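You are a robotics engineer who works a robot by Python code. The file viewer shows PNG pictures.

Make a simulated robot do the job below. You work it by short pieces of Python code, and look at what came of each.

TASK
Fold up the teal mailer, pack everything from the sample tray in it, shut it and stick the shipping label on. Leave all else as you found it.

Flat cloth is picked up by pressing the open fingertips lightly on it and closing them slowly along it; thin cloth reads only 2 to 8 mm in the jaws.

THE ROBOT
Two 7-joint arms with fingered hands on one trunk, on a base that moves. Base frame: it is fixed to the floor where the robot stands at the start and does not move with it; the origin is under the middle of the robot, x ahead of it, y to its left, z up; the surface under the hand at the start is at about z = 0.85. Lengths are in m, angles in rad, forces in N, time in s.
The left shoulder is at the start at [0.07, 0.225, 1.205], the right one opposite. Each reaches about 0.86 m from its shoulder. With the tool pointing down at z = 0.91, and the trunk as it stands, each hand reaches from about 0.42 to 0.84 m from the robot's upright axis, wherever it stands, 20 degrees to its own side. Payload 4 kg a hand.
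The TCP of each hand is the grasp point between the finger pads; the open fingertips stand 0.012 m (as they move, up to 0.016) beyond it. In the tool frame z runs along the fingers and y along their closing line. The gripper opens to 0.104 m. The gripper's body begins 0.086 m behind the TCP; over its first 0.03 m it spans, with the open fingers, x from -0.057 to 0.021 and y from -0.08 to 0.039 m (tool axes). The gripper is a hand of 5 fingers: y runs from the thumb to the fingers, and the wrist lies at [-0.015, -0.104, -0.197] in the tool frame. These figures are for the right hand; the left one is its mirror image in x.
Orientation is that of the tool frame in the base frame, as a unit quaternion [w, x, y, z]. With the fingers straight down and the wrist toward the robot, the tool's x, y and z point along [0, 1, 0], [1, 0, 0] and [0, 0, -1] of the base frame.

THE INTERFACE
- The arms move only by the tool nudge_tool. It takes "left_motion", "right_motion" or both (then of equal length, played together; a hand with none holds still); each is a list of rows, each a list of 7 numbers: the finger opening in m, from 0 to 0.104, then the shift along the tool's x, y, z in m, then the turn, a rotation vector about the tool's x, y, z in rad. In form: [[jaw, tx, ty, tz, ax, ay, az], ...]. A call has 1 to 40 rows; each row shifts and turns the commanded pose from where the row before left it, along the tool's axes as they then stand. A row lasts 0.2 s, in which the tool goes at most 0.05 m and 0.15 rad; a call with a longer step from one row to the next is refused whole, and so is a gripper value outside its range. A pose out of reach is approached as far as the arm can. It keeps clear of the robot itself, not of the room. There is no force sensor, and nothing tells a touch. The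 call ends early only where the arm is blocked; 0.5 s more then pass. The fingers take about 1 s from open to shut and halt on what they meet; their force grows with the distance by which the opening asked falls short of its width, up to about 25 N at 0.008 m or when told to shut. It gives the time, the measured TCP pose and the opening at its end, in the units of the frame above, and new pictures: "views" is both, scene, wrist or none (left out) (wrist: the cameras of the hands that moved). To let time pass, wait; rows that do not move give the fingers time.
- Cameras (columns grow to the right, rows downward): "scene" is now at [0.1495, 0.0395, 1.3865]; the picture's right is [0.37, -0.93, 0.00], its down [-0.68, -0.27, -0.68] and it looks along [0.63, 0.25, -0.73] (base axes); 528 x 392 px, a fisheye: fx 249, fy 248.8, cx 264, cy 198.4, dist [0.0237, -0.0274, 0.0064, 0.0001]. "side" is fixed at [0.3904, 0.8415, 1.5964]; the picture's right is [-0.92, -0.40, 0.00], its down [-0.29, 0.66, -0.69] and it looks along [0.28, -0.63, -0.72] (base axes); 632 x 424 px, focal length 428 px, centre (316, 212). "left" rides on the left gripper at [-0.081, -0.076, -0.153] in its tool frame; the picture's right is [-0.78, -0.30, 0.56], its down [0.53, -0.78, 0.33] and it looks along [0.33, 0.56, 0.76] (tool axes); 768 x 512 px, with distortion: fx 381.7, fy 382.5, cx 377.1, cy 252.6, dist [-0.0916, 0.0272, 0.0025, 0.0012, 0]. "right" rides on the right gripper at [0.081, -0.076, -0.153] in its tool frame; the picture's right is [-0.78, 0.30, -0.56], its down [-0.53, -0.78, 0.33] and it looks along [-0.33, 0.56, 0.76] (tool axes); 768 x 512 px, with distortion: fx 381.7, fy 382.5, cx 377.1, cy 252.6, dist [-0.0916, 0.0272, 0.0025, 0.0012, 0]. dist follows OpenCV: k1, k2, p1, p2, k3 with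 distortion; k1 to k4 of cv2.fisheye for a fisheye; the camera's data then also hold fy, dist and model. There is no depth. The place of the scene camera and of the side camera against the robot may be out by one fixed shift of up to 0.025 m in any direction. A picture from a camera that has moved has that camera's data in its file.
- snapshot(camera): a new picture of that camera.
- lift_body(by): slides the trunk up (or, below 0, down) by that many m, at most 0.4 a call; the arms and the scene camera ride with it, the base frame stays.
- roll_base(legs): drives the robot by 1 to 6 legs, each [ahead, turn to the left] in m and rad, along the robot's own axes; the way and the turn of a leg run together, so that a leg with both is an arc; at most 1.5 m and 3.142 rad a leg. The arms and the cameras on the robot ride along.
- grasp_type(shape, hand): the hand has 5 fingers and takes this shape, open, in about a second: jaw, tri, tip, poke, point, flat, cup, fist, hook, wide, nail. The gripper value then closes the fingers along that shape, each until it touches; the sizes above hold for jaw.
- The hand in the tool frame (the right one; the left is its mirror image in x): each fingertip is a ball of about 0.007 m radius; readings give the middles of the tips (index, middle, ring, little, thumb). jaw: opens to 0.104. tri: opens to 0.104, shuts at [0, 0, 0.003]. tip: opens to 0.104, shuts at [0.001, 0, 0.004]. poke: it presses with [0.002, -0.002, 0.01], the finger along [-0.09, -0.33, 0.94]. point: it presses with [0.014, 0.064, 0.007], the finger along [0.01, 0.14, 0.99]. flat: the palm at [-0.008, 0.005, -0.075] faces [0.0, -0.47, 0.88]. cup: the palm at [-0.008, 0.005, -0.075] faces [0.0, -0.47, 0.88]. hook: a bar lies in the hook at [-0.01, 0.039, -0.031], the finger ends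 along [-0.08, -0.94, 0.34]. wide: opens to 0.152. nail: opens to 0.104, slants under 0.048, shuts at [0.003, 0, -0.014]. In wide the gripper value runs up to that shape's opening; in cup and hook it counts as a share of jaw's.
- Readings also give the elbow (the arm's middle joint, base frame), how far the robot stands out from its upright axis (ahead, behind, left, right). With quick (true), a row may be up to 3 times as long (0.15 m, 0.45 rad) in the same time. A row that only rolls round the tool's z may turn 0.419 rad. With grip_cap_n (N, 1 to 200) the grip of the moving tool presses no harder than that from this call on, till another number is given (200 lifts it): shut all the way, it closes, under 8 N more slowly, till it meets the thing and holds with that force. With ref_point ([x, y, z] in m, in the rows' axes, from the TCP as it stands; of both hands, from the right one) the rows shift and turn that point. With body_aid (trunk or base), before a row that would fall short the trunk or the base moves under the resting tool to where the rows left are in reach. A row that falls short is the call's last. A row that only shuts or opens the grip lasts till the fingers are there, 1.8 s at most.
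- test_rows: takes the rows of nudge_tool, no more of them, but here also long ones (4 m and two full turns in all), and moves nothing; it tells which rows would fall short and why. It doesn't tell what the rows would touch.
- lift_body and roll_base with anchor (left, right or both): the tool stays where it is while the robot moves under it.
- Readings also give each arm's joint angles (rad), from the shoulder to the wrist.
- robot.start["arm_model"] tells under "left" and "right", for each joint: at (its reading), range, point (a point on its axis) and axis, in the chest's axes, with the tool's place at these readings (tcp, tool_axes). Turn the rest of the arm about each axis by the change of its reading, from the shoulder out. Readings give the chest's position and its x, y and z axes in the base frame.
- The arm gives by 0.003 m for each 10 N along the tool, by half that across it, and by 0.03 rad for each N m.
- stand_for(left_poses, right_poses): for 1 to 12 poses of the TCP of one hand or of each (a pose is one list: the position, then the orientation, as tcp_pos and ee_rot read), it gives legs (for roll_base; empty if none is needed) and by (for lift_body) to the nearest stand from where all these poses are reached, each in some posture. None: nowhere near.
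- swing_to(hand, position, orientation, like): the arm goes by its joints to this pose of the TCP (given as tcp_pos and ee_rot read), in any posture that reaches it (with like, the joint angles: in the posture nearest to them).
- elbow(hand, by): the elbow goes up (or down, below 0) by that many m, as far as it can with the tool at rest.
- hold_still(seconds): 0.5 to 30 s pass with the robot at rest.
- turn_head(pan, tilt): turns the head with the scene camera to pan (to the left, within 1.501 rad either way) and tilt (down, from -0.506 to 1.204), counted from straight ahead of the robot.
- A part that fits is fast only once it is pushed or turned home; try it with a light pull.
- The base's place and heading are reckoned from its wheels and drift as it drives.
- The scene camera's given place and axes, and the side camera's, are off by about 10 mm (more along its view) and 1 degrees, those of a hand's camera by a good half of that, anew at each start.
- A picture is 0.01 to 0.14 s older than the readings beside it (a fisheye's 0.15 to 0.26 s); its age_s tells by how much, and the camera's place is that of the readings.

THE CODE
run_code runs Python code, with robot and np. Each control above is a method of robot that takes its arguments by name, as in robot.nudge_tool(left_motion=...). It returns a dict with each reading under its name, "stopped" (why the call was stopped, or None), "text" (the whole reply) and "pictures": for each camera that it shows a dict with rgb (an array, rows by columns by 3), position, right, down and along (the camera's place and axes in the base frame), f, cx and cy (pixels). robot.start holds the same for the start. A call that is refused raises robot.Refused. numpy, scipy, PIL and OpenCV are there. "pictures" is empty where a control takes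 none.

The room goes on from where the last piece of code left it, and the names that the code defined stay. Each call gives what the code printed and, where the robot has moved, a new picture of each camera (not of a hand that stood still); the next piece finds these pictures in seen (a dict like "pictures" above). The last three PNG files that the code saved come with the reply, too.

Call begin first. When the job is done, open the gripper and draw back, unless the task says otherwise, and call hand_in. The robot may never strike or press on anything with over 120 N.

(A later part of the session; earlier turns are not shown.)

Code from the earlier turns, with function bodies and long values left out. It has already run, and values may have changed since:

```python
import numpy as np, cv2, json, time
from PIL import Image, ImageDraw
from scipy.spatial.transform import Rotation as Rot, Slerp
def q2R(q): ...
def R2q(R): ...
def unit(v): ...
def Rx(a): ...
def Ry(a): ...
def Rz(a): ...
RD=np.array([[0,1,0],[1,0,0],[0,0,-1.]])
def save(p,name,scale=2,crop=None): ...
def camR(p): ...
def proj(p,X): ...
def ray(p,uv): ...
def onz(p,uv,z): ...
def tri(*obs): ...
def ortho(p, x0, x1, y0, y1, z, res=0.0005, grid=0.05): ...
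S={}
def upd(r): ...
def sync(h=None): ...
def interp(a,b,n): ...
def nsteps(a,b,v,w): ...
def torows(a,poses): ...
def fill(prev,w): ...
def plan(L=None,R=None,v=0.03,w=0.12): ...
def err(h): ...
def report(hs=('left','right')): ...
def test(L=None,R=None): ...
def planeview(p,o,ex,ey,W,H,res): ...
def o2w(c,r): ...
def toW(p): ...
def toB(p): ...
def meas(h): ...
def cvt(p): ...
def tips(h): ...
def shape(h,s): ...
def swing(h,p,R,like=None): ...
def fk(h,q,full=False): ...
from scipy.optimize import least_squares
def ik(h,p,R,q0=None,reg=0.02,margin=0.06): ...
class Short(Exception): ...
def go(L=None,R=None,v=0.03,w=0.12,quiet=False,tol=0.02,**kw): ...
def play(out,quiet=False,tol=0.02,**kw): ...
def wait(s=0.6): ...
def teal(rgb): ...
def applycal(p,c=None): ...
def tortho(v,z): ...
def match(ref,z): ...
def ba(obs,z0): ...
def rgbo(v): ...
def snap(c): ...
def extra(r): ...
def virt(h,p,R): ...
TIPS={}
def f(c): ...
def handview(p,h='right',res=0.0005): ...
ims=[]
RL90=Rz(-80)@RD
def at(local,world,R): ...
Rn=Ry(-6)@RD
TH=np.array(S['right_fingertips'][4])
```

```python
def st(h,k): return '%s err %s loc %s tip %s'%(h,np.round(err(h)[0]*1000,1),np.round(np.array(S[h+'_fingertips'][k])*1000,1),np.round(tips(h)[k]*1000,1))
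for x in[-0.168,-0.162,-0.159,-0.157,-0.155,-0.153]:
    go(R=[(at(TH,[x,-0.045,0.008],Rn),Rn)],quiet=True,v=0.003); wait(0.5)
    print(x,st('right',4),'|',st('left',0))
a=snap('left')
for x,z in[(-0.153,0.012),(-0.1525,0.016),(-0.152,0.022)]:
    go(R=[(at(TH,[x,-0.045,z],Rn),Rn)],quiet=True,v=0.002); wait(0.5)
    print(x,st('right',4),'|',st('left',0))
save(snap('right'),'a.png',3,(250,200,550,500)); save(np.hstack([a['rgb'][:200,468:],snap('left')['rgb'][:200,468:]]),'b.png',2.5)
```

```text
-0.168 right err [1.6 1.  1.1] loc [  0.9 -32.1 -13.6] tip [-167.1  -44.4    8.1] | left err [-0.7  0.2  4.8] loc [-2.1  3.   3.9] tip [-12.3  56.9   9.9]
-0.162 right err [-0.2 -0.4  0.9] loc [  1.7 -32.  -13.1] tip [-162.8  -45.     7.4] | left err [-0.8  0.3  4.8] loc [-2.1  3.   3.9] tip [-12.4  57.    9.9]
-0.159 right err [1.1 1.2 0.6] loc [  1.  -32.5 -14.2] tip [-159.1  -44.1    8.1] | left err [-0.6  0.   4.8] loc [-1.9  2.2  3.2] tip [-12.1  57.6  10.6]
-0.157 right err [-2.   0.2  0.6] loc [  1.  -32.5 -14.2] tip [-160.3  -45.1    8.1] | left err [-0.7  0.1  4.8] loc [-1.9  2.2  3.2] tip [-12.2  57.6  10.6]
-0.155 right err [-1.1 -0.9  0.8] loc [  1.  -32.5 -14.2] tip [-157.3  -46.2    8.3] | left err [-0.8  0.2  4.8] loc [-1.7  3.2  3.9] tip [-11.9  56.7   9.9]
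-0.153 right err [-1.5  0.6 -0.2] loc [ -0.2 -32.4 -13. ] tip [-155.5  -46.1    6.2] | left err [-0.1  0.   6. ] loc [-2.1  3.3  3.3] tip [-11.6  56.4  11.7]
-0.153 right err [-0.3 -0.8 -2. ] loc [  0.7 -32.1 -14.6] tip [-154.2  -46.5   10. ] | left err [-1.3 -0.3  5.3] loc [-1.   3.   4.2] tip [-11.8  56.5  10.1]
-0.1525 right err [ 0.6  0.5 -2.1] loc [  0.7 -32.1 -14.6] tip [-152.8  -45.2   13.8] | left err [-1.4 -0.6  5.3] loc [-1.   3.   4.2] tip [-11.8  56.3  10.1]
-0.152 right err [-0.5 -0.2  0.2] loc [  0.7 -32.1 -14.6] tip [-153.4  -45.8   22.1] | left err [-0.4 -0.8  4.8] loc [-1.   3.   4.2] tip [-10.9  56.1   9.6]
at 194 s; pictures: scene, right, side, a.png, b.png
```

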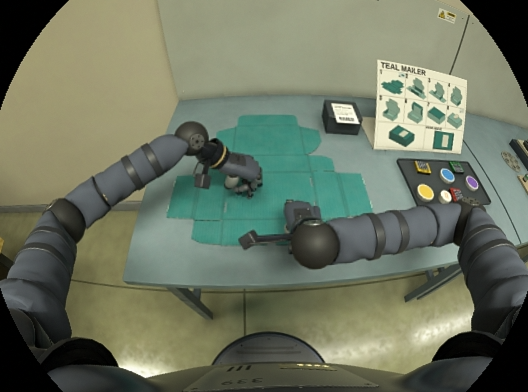

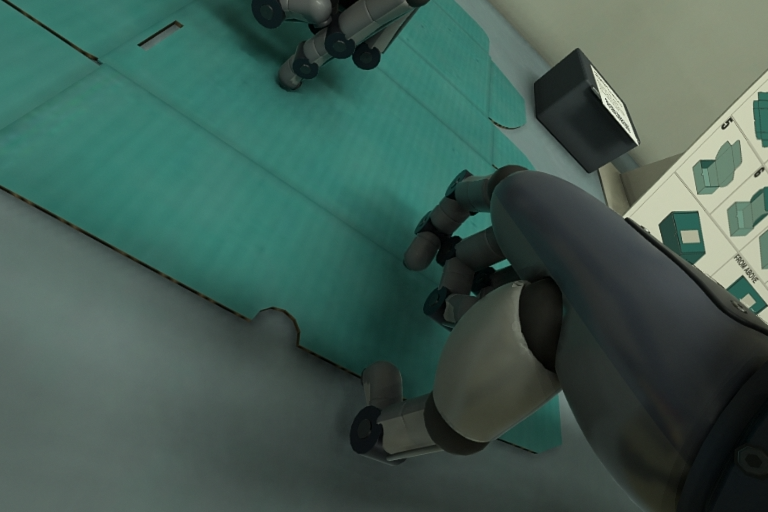

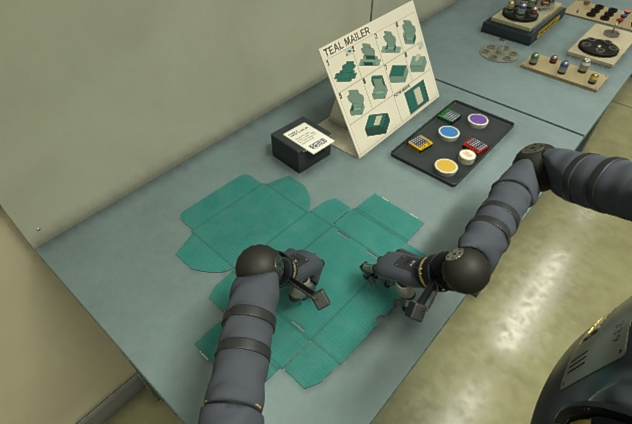

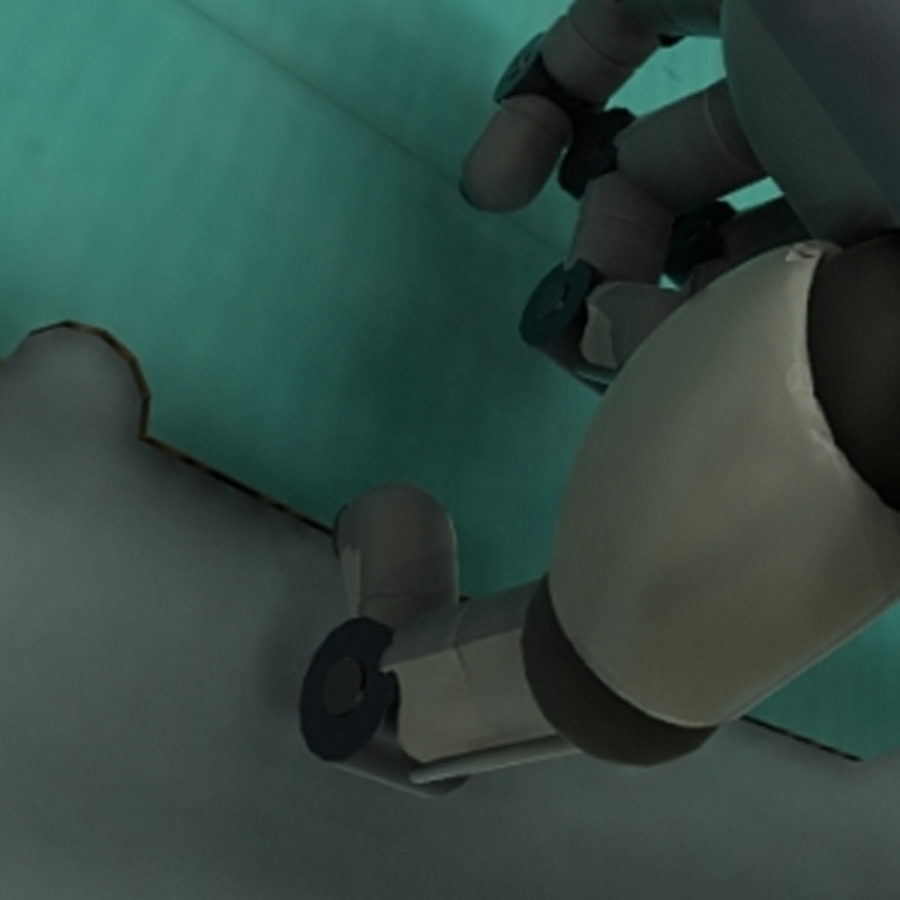

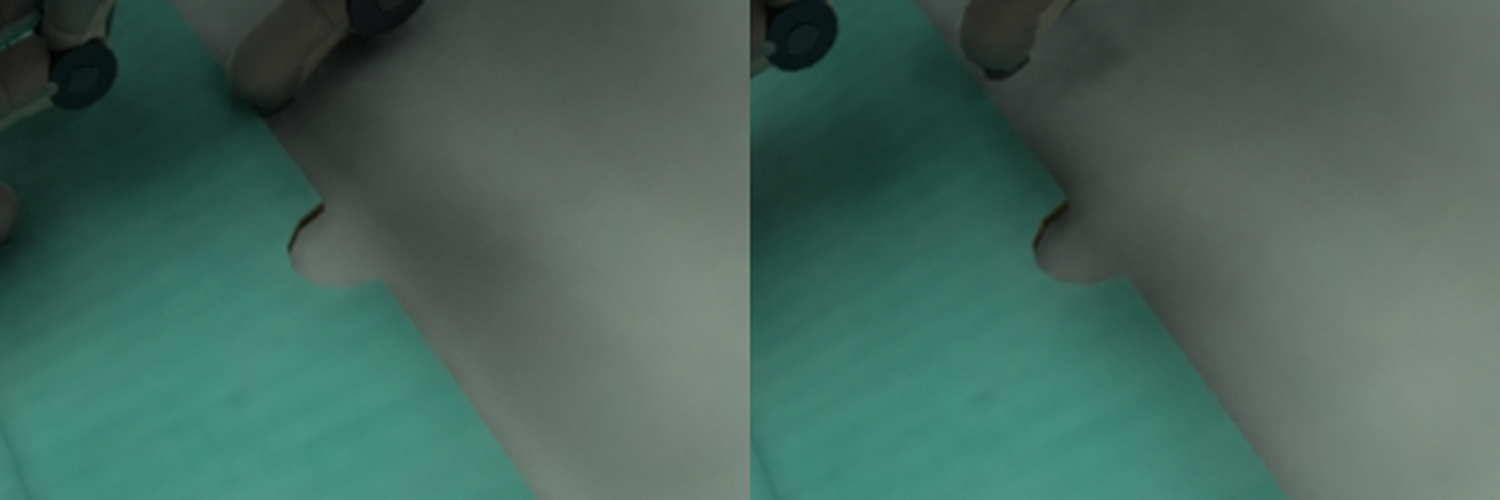

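```python
lib6=r'''
A_=0.0788; B_=0.1232; HW=0.073; ZT=0.002
def mir(P,sx,sy): return [(x*sx,y*sy) for x,y in P]
PAN={}  # name: parent, hinge point, hinge axis (positive folds up/in), polygon
PAN['base']=(None,None,None,[(-A_,-B_),(A_,-B_),(A_,B_),(-A_,B_)])
PAN['F']=('base',(-A_,0),(0,1,0),[(-A_,-.1198),(-.1518,-.1198),(-.1518,-.011),(-.142,0),(-.1518,.011),(-.1518,.1198),(-A_,.1198)])
PAN['B']=('base',(A_,0),(0,-1,0),[(A_,-.1198),(.1518,-.1198),(.1518,.1198),(A_,.1198)])
PAN['lid']=('B',(.1518,0),(0,-1,0),[(.1518,-.111),(.3058,-.111),(.3058,.111),(.1518,.111)])
PAN['tuck']=('lid',(.3058,0),(0,-1,0),[(.3058,-.107),(.353,-.107),(.367,-.101),(.373,-.087),(.373,.087),(.367,.101),(.353,.107),(.3058,.107)])
ear=[(.082,.1198),(.082,.195),(.135,.195),(.147,.171),(.150,.1198)]
for n,s in(('L',1),('R',-1)):
    PAN['eF'+n]=('F',(0,s*.1198),(s,0,0),mir(ear,-1,s))
    PAN['eB'+n]=('B',(0,s*.1198),(s,0,0),mir(ear,1,s))
    PAN['d'+n]=('lid',(0,s*.111),(s,0,0),mir([(.154,.111),(.157,.125),(.168,.142),(.19,.16),(.218,.1755),(.277,.1755),(.299,.111)],1,s))
    PAN['o'+n]=('base',(0,s*B_),(s,0,0),mir([(-.08,B_),(-.08,.1967),(.08,.1967),(.08,B_)],1,s))
    PAN['s'+n]=('o'+n,(0,s*.1967),(s,0,0),mir([(-.076,.1967),(-.076,.2032),(.076,.2032),(.076,.1967)],1,s))
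    PAN['i'+n]=('s'+n,(0,s*.2032),(s,0,0),mir([(-.076,.2032),(-.0735,.2742),(.0735,.2742),(.076,.2032)],1,s))
def ptf(st,n):
    par,hp,ax,_=PAN[n]
    if par is None: return Rz(st.get('th',0))@Ry(st.get('ty',0))@Rx(st.get('tx',0)),np.array([st.get('x',0),st.get('y',0),ZT+st.get('z',0)])
    R,t=ptf(st,par); Ri=Rot.from_rotvec(np.array(ax,float)*np.radians(st.get(n,0))).as_matrix(); p=np.array([hp[0],hp[1],0])
    return R@Ri,t+R@(p-Ri@p)
def ppt(st,n,xy,off=0):
    R,t=ptf(st,n); xy=np.atleast_2d(np.array(xy,float)); o=np.c_[xy,np.full(len(xy),off)]@R.T+t
    return o[0] if len(o)==1 else o
def bw(p,st=None):
    R,t=ptf(st or BX,'base'); t=t.copy(); t[2]-=ZT; return R@np.array(p,float)+t
def draw(p,st,scale=2,crop=None,gain=1.0,only=None,pts=None):
    im=cv2.resize(p['rgb'],None,fx=scale,fy=scale,interpolation=cv2.INTER_CUBIC)
    im=np.ascontiguousarray(np.clip(im*float(gain),0,255).astype(np.uint8)); ov=im.copy()
    for n in (only or PAN) if st is not None else []:
        V=ppt(st,n,PAN[n][3]); E=np.concatenate([np.linspace(V[i],V[(i+1)%len(V)],8) for i in range(len(V))])
        c=(E-p['position'])@camR(p).T; ok=(c[:,2]>0.02)&(np.hypot(c[:,0],c[:,1])<1.6*c[:,2])
        uv=(proj(p,E)+0.5)*scale-0.5
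        for i in range(len(E)-1):
            if ok[i] and ok[i+1]: cv2.line(ov,tuple((uv[i]*8).astype(int).tolist()),tuple((uv[i+1]*8).astype(int).tolist()),(255,60,60),1,cv2.LINE_AA,3)
    if pts is not None:
        for u in (proj(p,pts)+0.5)*scale-0.5: cv2.circle(ov,(int(u[0]),int(u[1])),3,(255,255,0),-1)
    im=cv2.addWeighted(im,0.35,ov,0.65,0)
    if crop: im=im[int(crop[1]*scale):int(crop[3]*scale),int(crop[0]*scale):int(crop[2]*scale)]
    return im
def render(p,st,ss=2):
    H,W=p['rgb'].shape[:2]; m=np.zeros((H*ss,W*ss),np.uint8); Rc=camR(p)
    for n in PAN:
        V=ppt(st,n,PAN[n][3]); E=np.concatenate([np.linspace(V[i],V[(i+1)%len(V)],5,endpoint=False) for i in range(len(V))])
        c=(E-p['position'])@Rc.T; c[:,2]=np.maximum(c[:,2],np.hypot(c[:,0],c[:,1])/1.7)
        uv=(proj(p,c@Rc+p['position'])+0.5)*ss-0.5
        cv2.fillPoly(m,[(uv*16).astype(np.int32)],255,cv2.LINE_AA,4)
    return cv2.resize(m,(W,H),interpolation=cv2.INTER_AREA).astype(np.float32)/255
def segm(p):
    f=p['rgb'].astype(np.float32)+4; t=(f[...,1]-f[...,0])/(f[...,1]+f[...,0]); b=(f[...,1]-f[...,2])/(f[...,1]+f[...,2])
    T=np.clip((t-0.16)/0.1,0,1)
    lum=f.mean(2); table=(t<0.19)&(t>0.01)&(lum>70)&(b<0.09)&(b>-0.05)
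    ok=((T>0.5)&(lum>25))|table
    ok=cv2.morphologyEx(ok.astype(np.uint8),cv2.MORPH_CLOSE,np.ones((5,5),np.uint8)); ok=cv2.erode(ok,np.ones((5,5),np.uint8))
    return T,ok.astype(np.float32)
def fitsil(ps,st,keys,sig=(4,1.5)):
    st=dict(st); D=[segm(p) for p in ps]; sc=np.array([0.001 if k in('x','y','z') else 0.5 if k in('th','tx','ty') else 1.5 for k in keys])
    for sg in sig:
        def f(x):
            s=dict(st,**dict(zip(keys,x)))
            return np.concatenate([cv2.GaussianBlur((render(p,s)-T)*ok,(0,0),sg)[::2,::2].ravel() for p,(T,ok) in zip(ps,D)])
        x=np.array([st.get(k,0) for k in keys],float)
        for it in range(5):
            r0=f(x); J=np.stack([(f(x+sc*e)-f(x-sc*e))/2 for e in np.eye(len(keys))],1)
            w=1/(1+(r0/0.4)**2); dx=-np.linalg.solve((J*w[:,None]).T@J+1e-3*np.eye(len(keys)),(J*w[:,None]).T@r0); dx=np.clip(dx,-8,8); x=x+dx*sc
            if np.abs(dx).max()<0.15: break
        st.update({k:round(float(v),4) for k,v in zip(keys,x)})
    return st
def fitpts(obs,st,keys):
    def f(x):
        s=dict(st,**dict(zip(keys,x))); return np.concatenate([proj(p,ppt(s,n,xy))[0]-np.array(uv) for p,n,xy,uv in obs])
    s=least_squares(f,np.array([st.get(k,0) for k in keys],float)+1e-4,x_scale=[0.001 if k in'xyz' else 1 for k in keys],loss='soft_l1')
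    print('resid',np.round(s.fun,1)); return dict(st,**{k:round(float(v),4) for k,v in zip(keys,s.x)})
def allsnap(): return {c:snap(c) for c in('scene','side','left','right')}
def show(V,st,name='a.png',gain=1.3):
    a=draw(V['scene'],st,3,(136,70,392,260)); b=draw(V['side'],st,2,(120,135,504,420))
    c=draw(V['left'],st,1,gain=gain); d=draw(V['right'],st,1,gain=gain)
    Image.fromarray(np.vstack([np.hstack([a,b]),np.hstack([c,d])])).save(name)
'''
open('lib6.py','w').write(lib6); exec(lib6)
go(R=[(at(TH,[-0.175,-0.06,0.04],Rn),Rn)],L=[([-0.01,0.06,0.06],RL90)],v=0.01)
shape('left','jaw')
RL90=Rz(-88)@RD
go(L=[([-0.01,0.055,0.03],RL90)],quiet=True); go(L=[([-0.01,0.055,0.0085],RL90)],v=0.004); wait()
print(tips('left'))
V=allsnap(); t0=time.time()
BX=fitsil(list(V.values()),{},['x','y','th']); print(BX,time.time()-t0)
show(V,BX)
```

```text
left pos [-0.0116  0.0617  0.0605] err mm [-1.6  1.7  0.5] deg [ 0.1  0.  -0.2] open 0.0001
right pos [-0.1434 -0.0603  0.0271] err mm [-0.9  1.1 -1.6] deg [ 0.2  0.  -0.1] open 0.0481
left pos [-0.0111  0.0545  0.0142] err mm [-1.1 -0.5  5.7] deg [-0.4 -0.2 -0.2] open 0.0948
[[-0.014   0.0005  0.0112]
 [ 0.0025 -0.0047  0.0112]
 [ 0.0194 -0.0044  0.0152]
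 [ 0.0334 -0.0002  0.0341]
 [-0.013   0.1141  0.0126]]
{'x': 0.0029, 'y': 0.0005, 'th': 0.7618} 3.0863308906555176
at 200 s; pictures: scene, right, left, side, a.png
```

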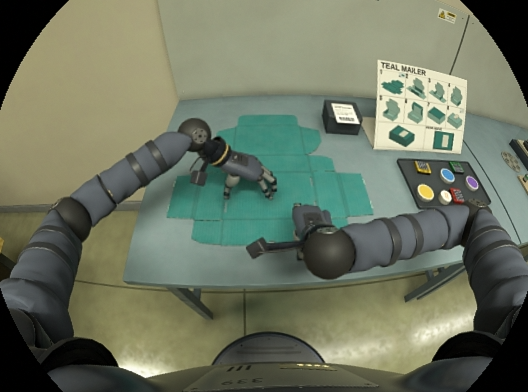

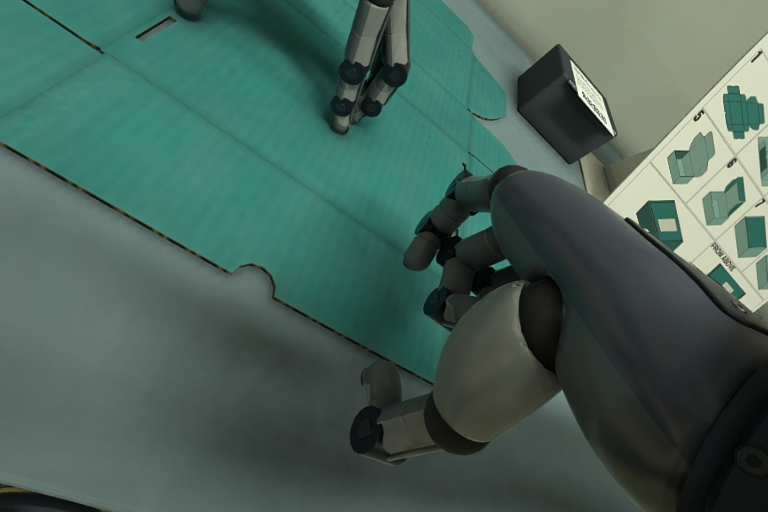

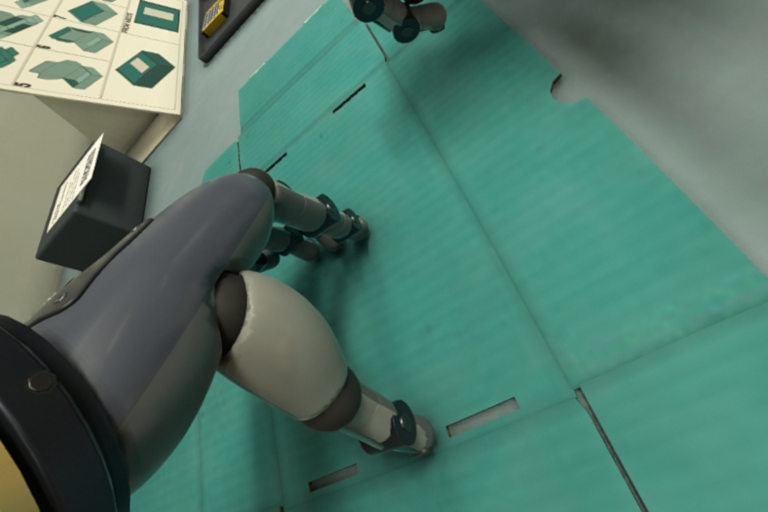

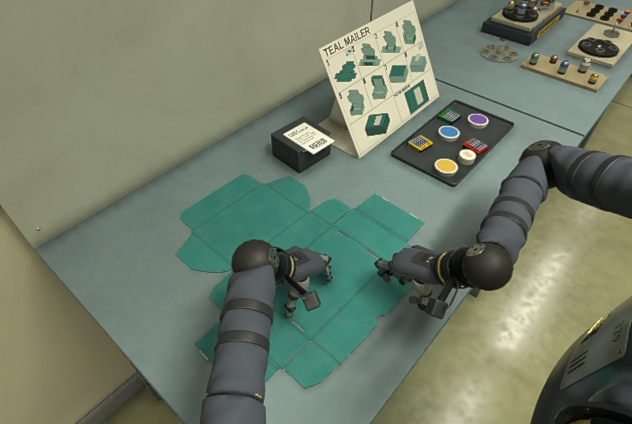

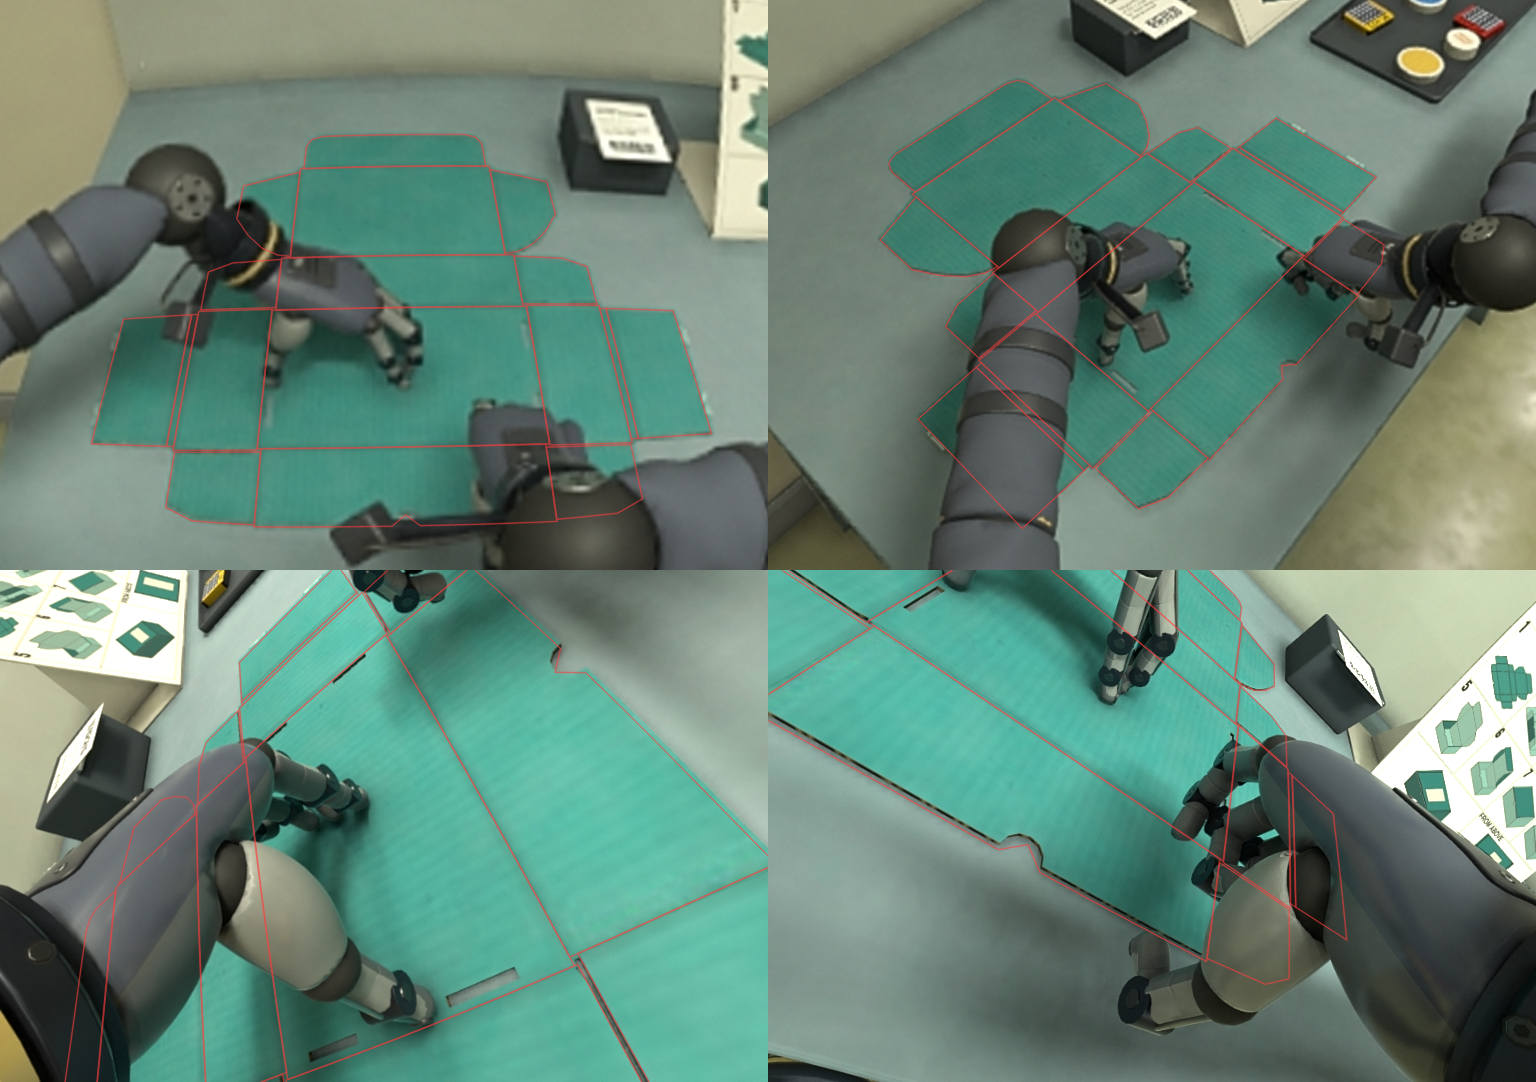

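```python
def bpose(local,p,R): Rb=Rz(BX['th']); return (at(local,bw(p),Rb@R),Rb@R)
go(R=[bpose(TH,[-0.166,-0.06,0.015],Rn)],quiet=True); go(R=[bpose(TH,[-0.166,-0.06,0.0075],Rn)],quiet=True,v=0.003)
ims=[]
for x,z in[(-0.160,0.0075),(-0.156,0.0075),(-0.153,0.0075),(-0.151,0.0075),(-0.151,0.011),(-0.151,0.015),(-0.1505,0.02)]:
    go(R=[bpose(TH,[x,-0.06,z],Rn)],quiet=True,v=0.002); wait(0.5)
    print(x,z,st('right',4),'|',st('left',0)); ims.append(snap('right')['rgb'][300:460,260:460])
ims.append(ims[-1]*0)
save(np.clip(np.vstack([np.hstack(ims[:4]),np.hstack(ims[4:])])*1.8,0,255).astype(np.uint8),'a.png',2)
```

```text
-0.16 0.0075 right err [-0.9 -0.3  1.1] loc [  0.7 -32.1 -14.6] tip [-158.   -62.5    8.6] | left err [-1.7  0.9  5. ] loc [-6.4 55.4  3.9] tip [-16.1   0.3  10.2]
-0.156 0.0075 right err [-1.  -0.5  1.5] loc [  1.  -31.7 -13.7] tip [-153.6  -62.4    8.1] | left err [ 0.2 -0.1  4.6] loc [-5.7 55.5  4.7] tip [-13.5  -0.8   9. ]
-0.153 0.0075 right err [-1.6  0.1  0.9] loc [  1.  -31.7 -13.7] tip [-151.3  -61.8    7.6] | left err [-1.6  0.   5.8] loc [-5.7 55.5  4.7] tip [-15.4  -0.7  10.2]
-0.151 0.0075 right err [-2.7  0.8  0.7] loc [ -0.3 -32.2 -13.8] tip [-150.9  -62.4    7.5] | left err [-1.3 -0.7  4.4] loc [-5.7 57.2  2.7] tip [-15.   -3.   10.7]
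-0.151 0.011 right err [-1.1  0.6 -0.6] loc [  1.3 -32.2 -13.9] tip [-149.3  -61.1    9.6] | left err [ 1.1 -1.3  5.4] loc [-5.7 57.2  2.7] tip [-12.5  -3.6  11.8]
-0.151 0.015 right err [ 0.4 -0.1 -0.3] loc [ -0.4 -31.3 -15.5] tip [-147.1  -63.3   15.6] | left err [-1.6 -1.6  5.6] loc [-5.7 57.2  2.7] tip [-15.4  -4.   12. ]
-0.1505 0.02 right err [-0.9  1.9 -0.7] loc [  0.4 -31.4 -14.8] tip [-147.9  -60.5   19.4] | left err [-1.4 -1.6  5.5] loc [-5.7 57.2  2.7] tip [-15.1  -4.   11.9]
at 213 s; pictures: scene, right, side, a.png
```

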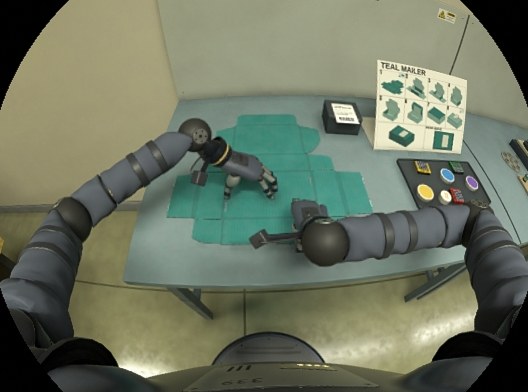

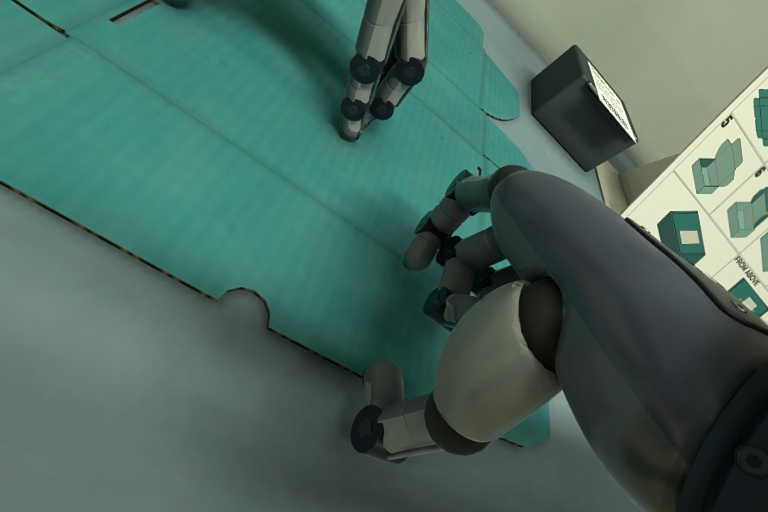

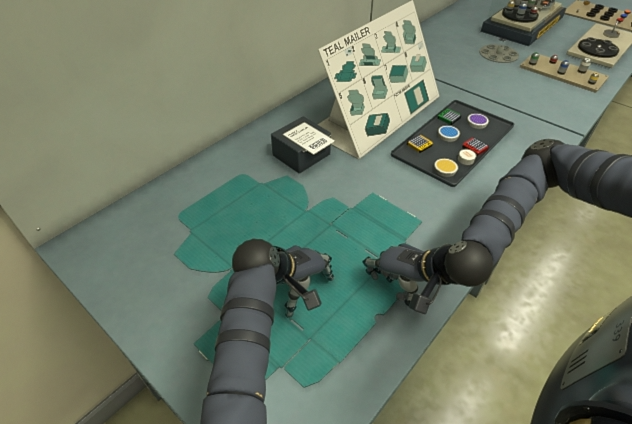

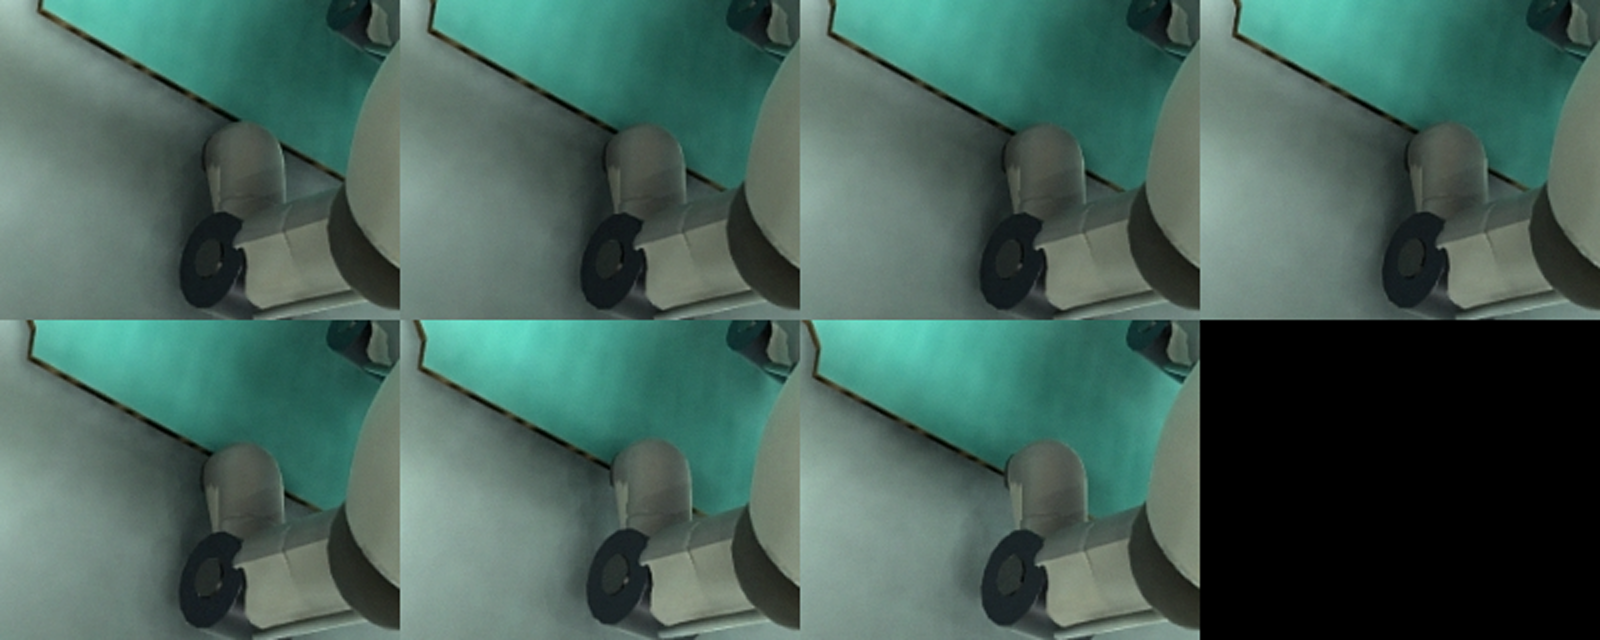

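```python
V=allsnap()
BX=fitsil(list(V.values()),BX,['x','y','th','F']); print(BX)
show(V,BX)
save(np.clip(V['left']['rgb']*1.5,0,255).astype(np.uint8),'b.png',3,(368,0,768,300))
```

```text
{'x': 0.0077, 'y': 0.0014, 'th': 1.1552, 'F': 3.2593}
at 215 s; pictures: a.png, b.png
```

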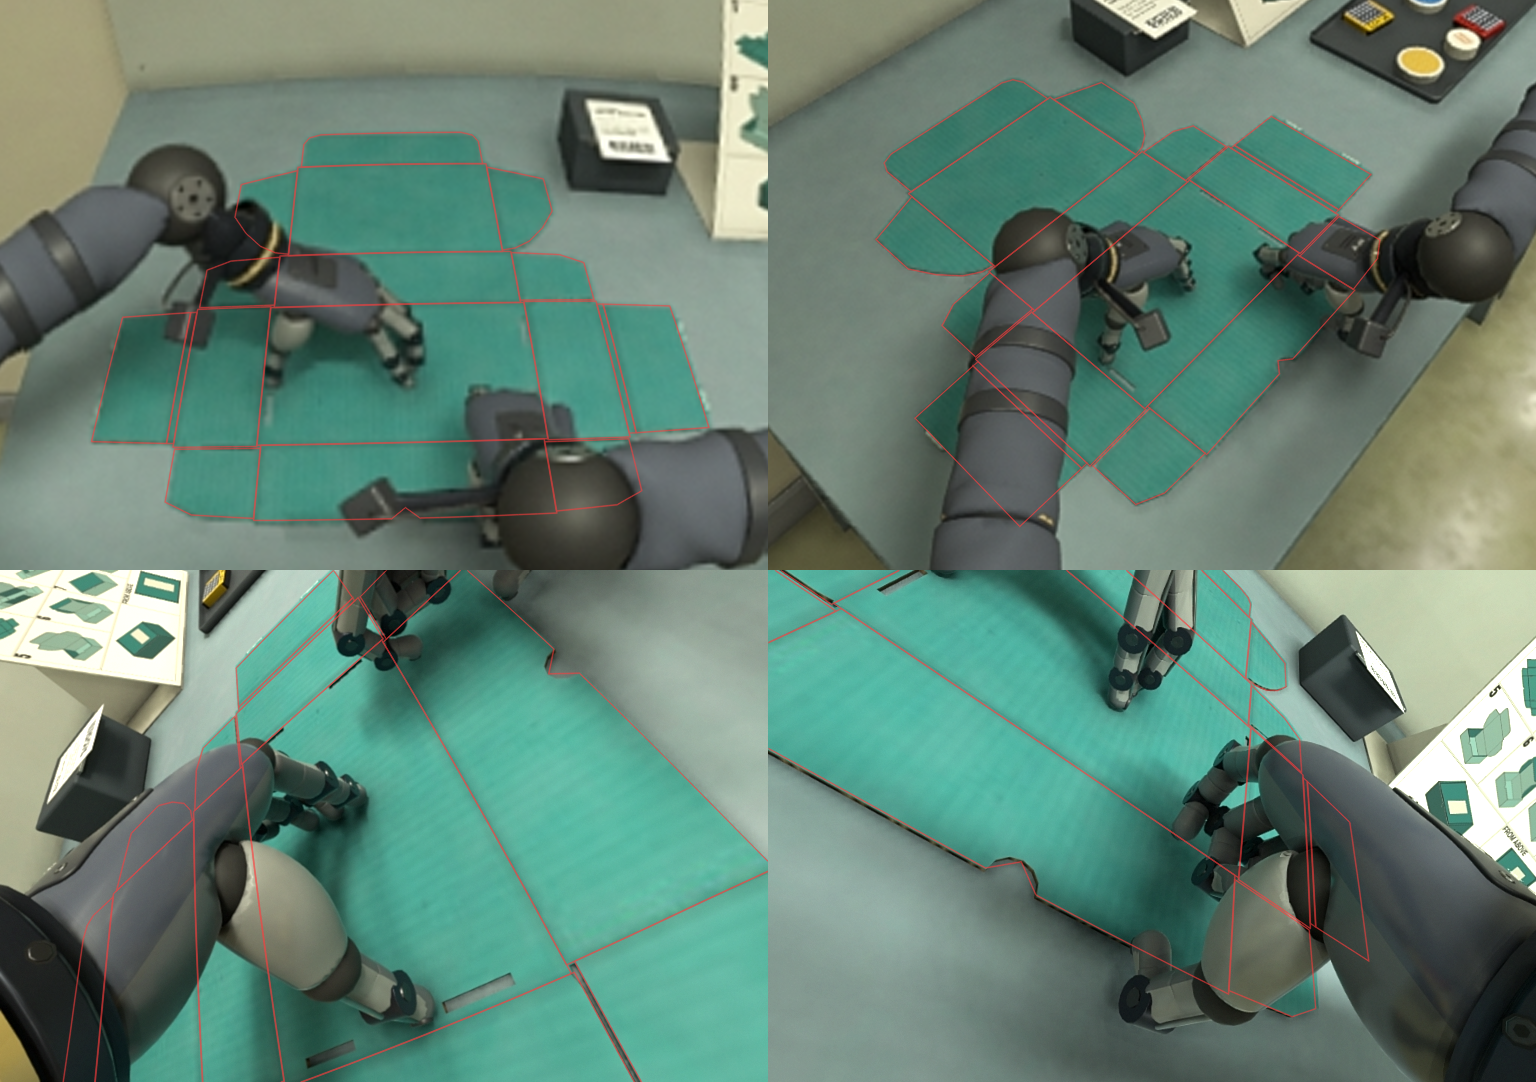

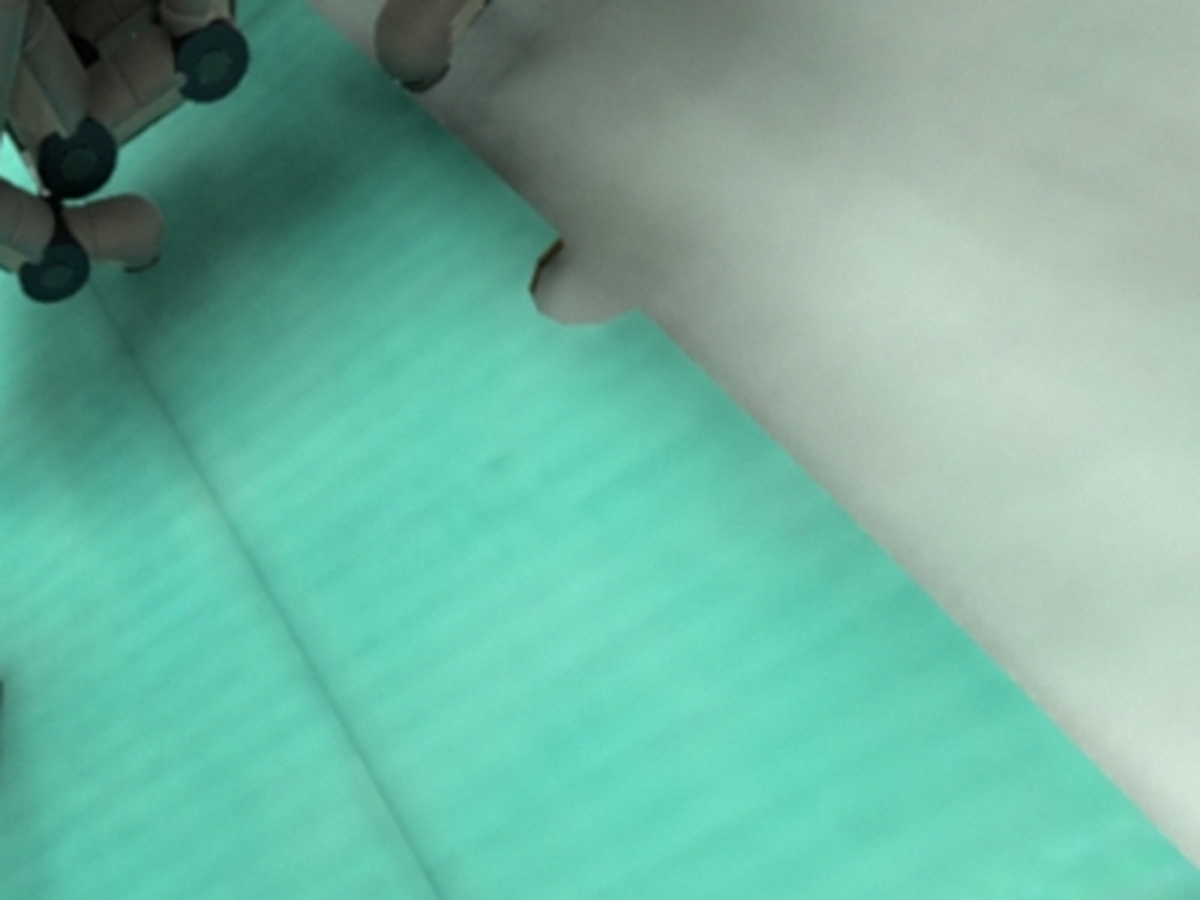

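```python
go(R=[bpose(TH,[-0.168,-0.06,0.02],Rn)],quiet=True,v=0.005); go(R=[bpose(TH,[-0.168,-0.06,0.0085],Rn)],quiet=True,v=0.003)
ims=[];ims2=[]
for x,z in[(-0.163,0.0085),(-0.159,0.0085),(-0.156,0.0085),(-0.1555,0.012),(-0.155,0.017),(-0.154,0.022),(-0.1525,0.028),(-0.15,0.034)]:
    go(R=[bpose(TH,[x,-0.06,z],Rn)],quiet=True,v=0.002); wait(0.5)
    a=snap('right'); b=snap('left')
    s_=fitsil([a,b],BX,['x','F'],sig=(3,))
    print(x,z,st('right',4),'|',s_['x'],s_['F']); ims.append(a['rgb'][260:460,230:430]); ims2.append(b['rgb'][0:200,420:620])
save(np.clip(np.vstack([np.hstack(ims[:4]),np.hstack(ims[4:])])*1.8,0,255).astype(np.uint8),'a.png',2)
save(np.clip(np.vstack([np.hstack(ims2[:4]),np.hstack(ims2[4:])])*1.5,0,255).astype(np.uint8),'b.png',2)
```

```text
-0.163 0.0085 right err [-0.2  0.6 -0.2] loc [  0.9 -32.  -14.2] tip [-155.   -61.9    7.8] | 0.0077 3.2231
-0.159 0.0085 right err [-0.5 -0.6 -0.8] loc [  1.4 -31.3 -13.2] tip [-150.5  -62.4    6.3] | 0.0079 4.1345
-0.156 0.0085 right err [-0.7  0.2 -0.6] loc [  0.4 -31.9 -13.7] tip [-148.4  -62.6    6.8] | 0.0077 3.1129
-0.1555 0.012 right err [-0.7 -0.7 -2. ] loc [  0.4 -32.4 -13.7] tip [-148.3  -63.5    8.9] | 0.0089 3.654
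-0.155 0.017 right err [ 1.   1.  -1.2] loc [  0.3 -32.1 -13.8] tip [-145.9  -61.7   14.8] | 0.0092 2.1582
-0.154 0.022 right err [-0.5  1.   0.1] loc [  0.3 -32.1 -13.8] tip [-146.4  -61.7   21.1] | 0.01 2.6501
-0.1525 0.028 right err [-0.8  0.1 -0.9] loc [  0.3 -32.1 -13.8] tip [-145.2  -62.6   26.1] | 0.0095 0.7566
-0.15 0.034 right err [-1.   0.6  0.3] loc [  0.3 -32.1 -13.8] tip [-142.8  -62.    33.3] | 0.01 2.5107
at 235 s; pictures: scene, right, side, a.png, b.png
```

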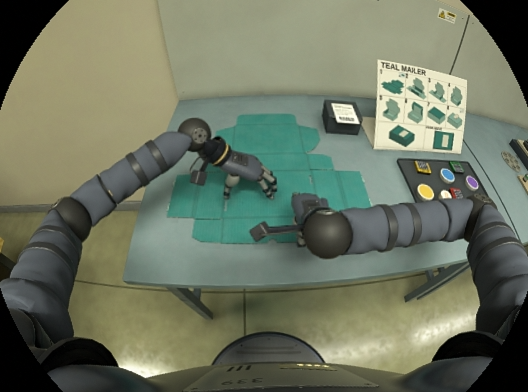

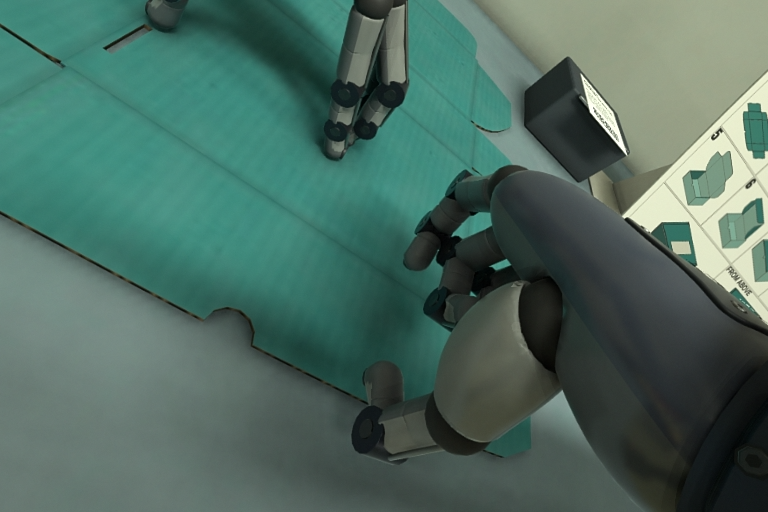

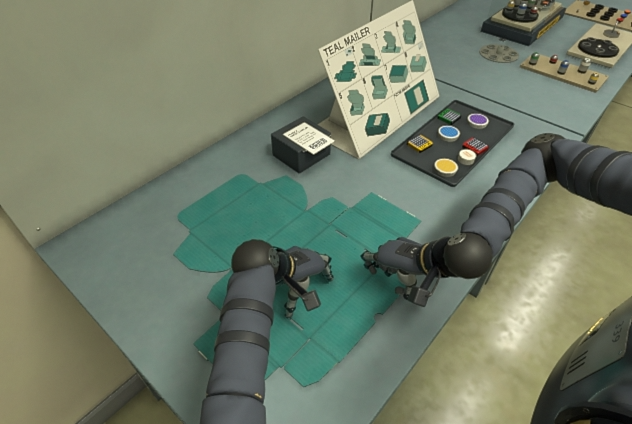

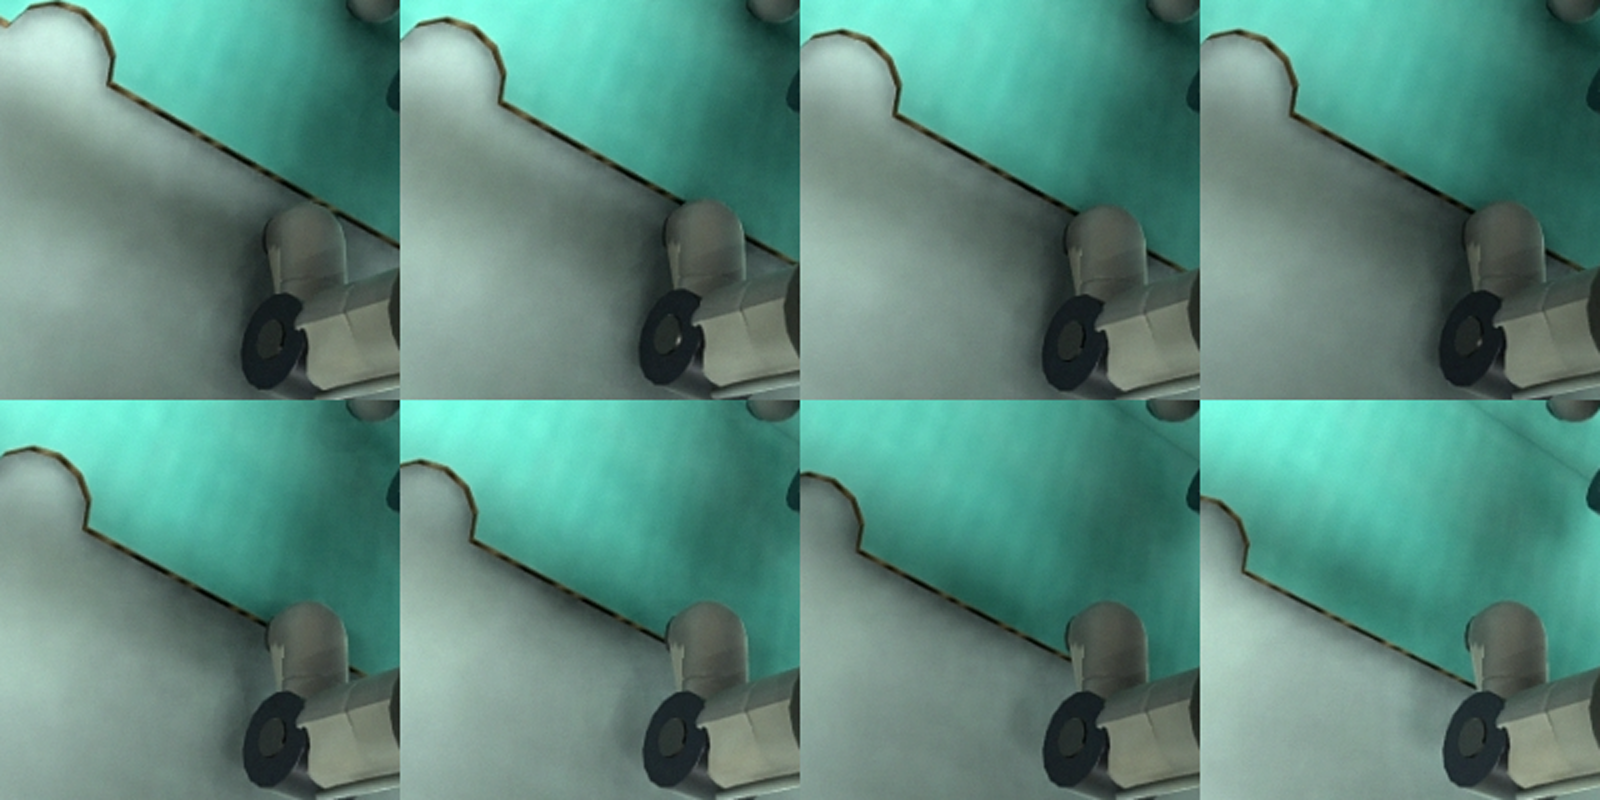

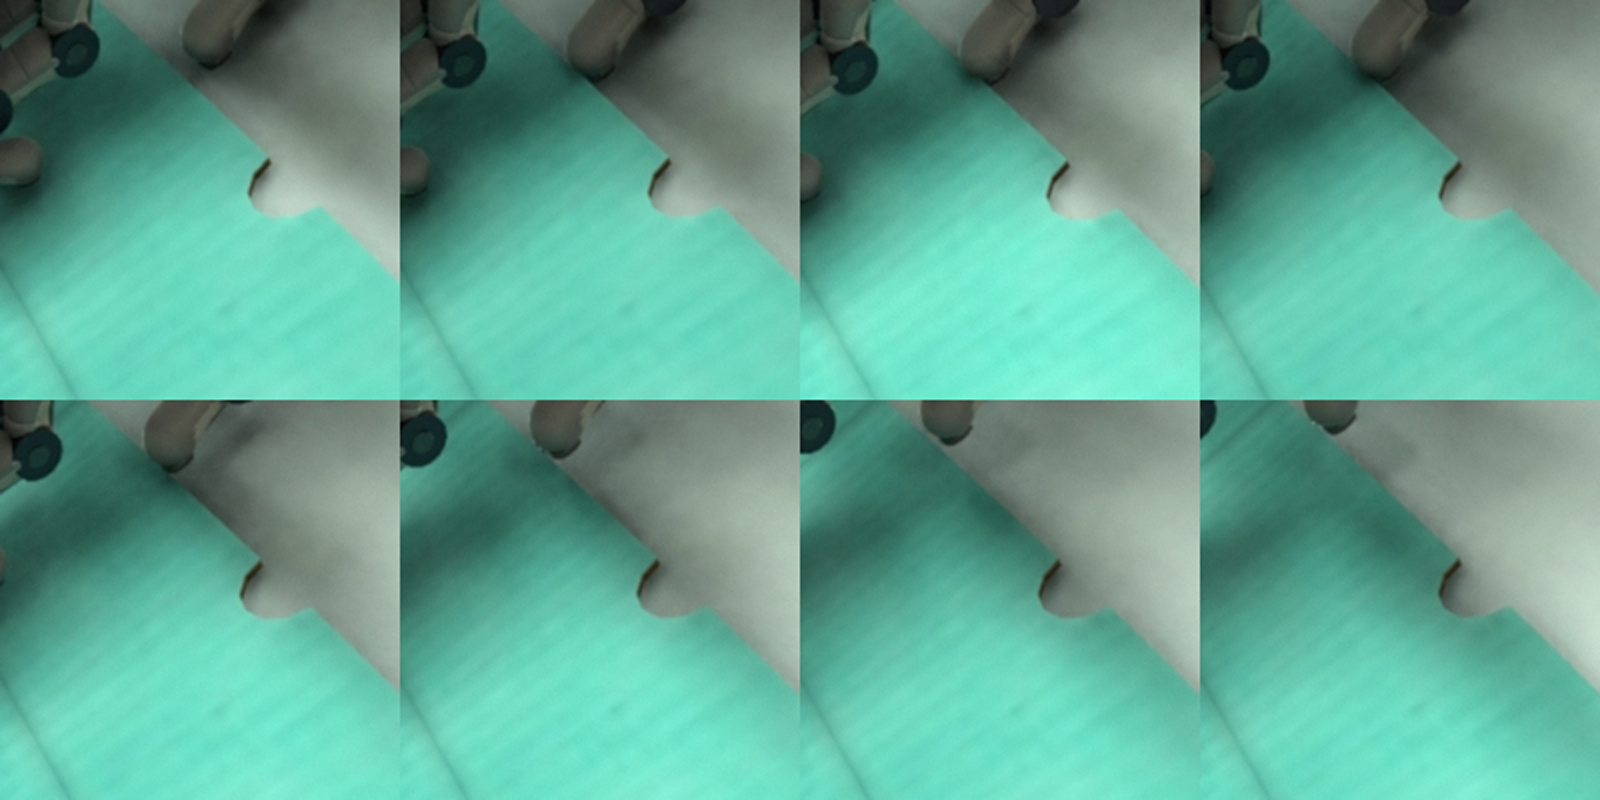

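```python
go(L=[([-0.01,0.055,0.08],RL90),([0.0,0.2,0.16],RD)],R=[([-0.13,-0.06,0.1],Rn),([0.0,-0.2,0.16],RD)],quiet=True)
shape('right','jaw')
r=upd(robot.roll_base(legs=[[-0.17,0]])); print(S['robot x, y, heading']); sync(); wait()
V=allsnap(); BX['F']=0
BX=fitsil([V['left'],V['right']],BX,['x','y','th']); print(BX)
for c in('side','scene'): print(c,fitsil([V[c]],BX,['x','y','th']))
show(V,BX)
save(ortho(V['scene'],-0.35,0.45,-0.5,0.5,0.001,0.001),'b.png',1)
```

```text
[-0.1017, 0.6052, -0.358]
{'x': 0.0106, 'y': 0.0004, 'th': 1.3179, 'F': 0}
side {'x': 0.0099, 'y': -0.0001, 'th': 1.3817, 'F': 0}
scene {'x': 0.0115, 'y': 0.0013, 'th': 1.2357, 'F': 0}
at 244 s; pictures: scene, right, left, side, a.png, b.png
```

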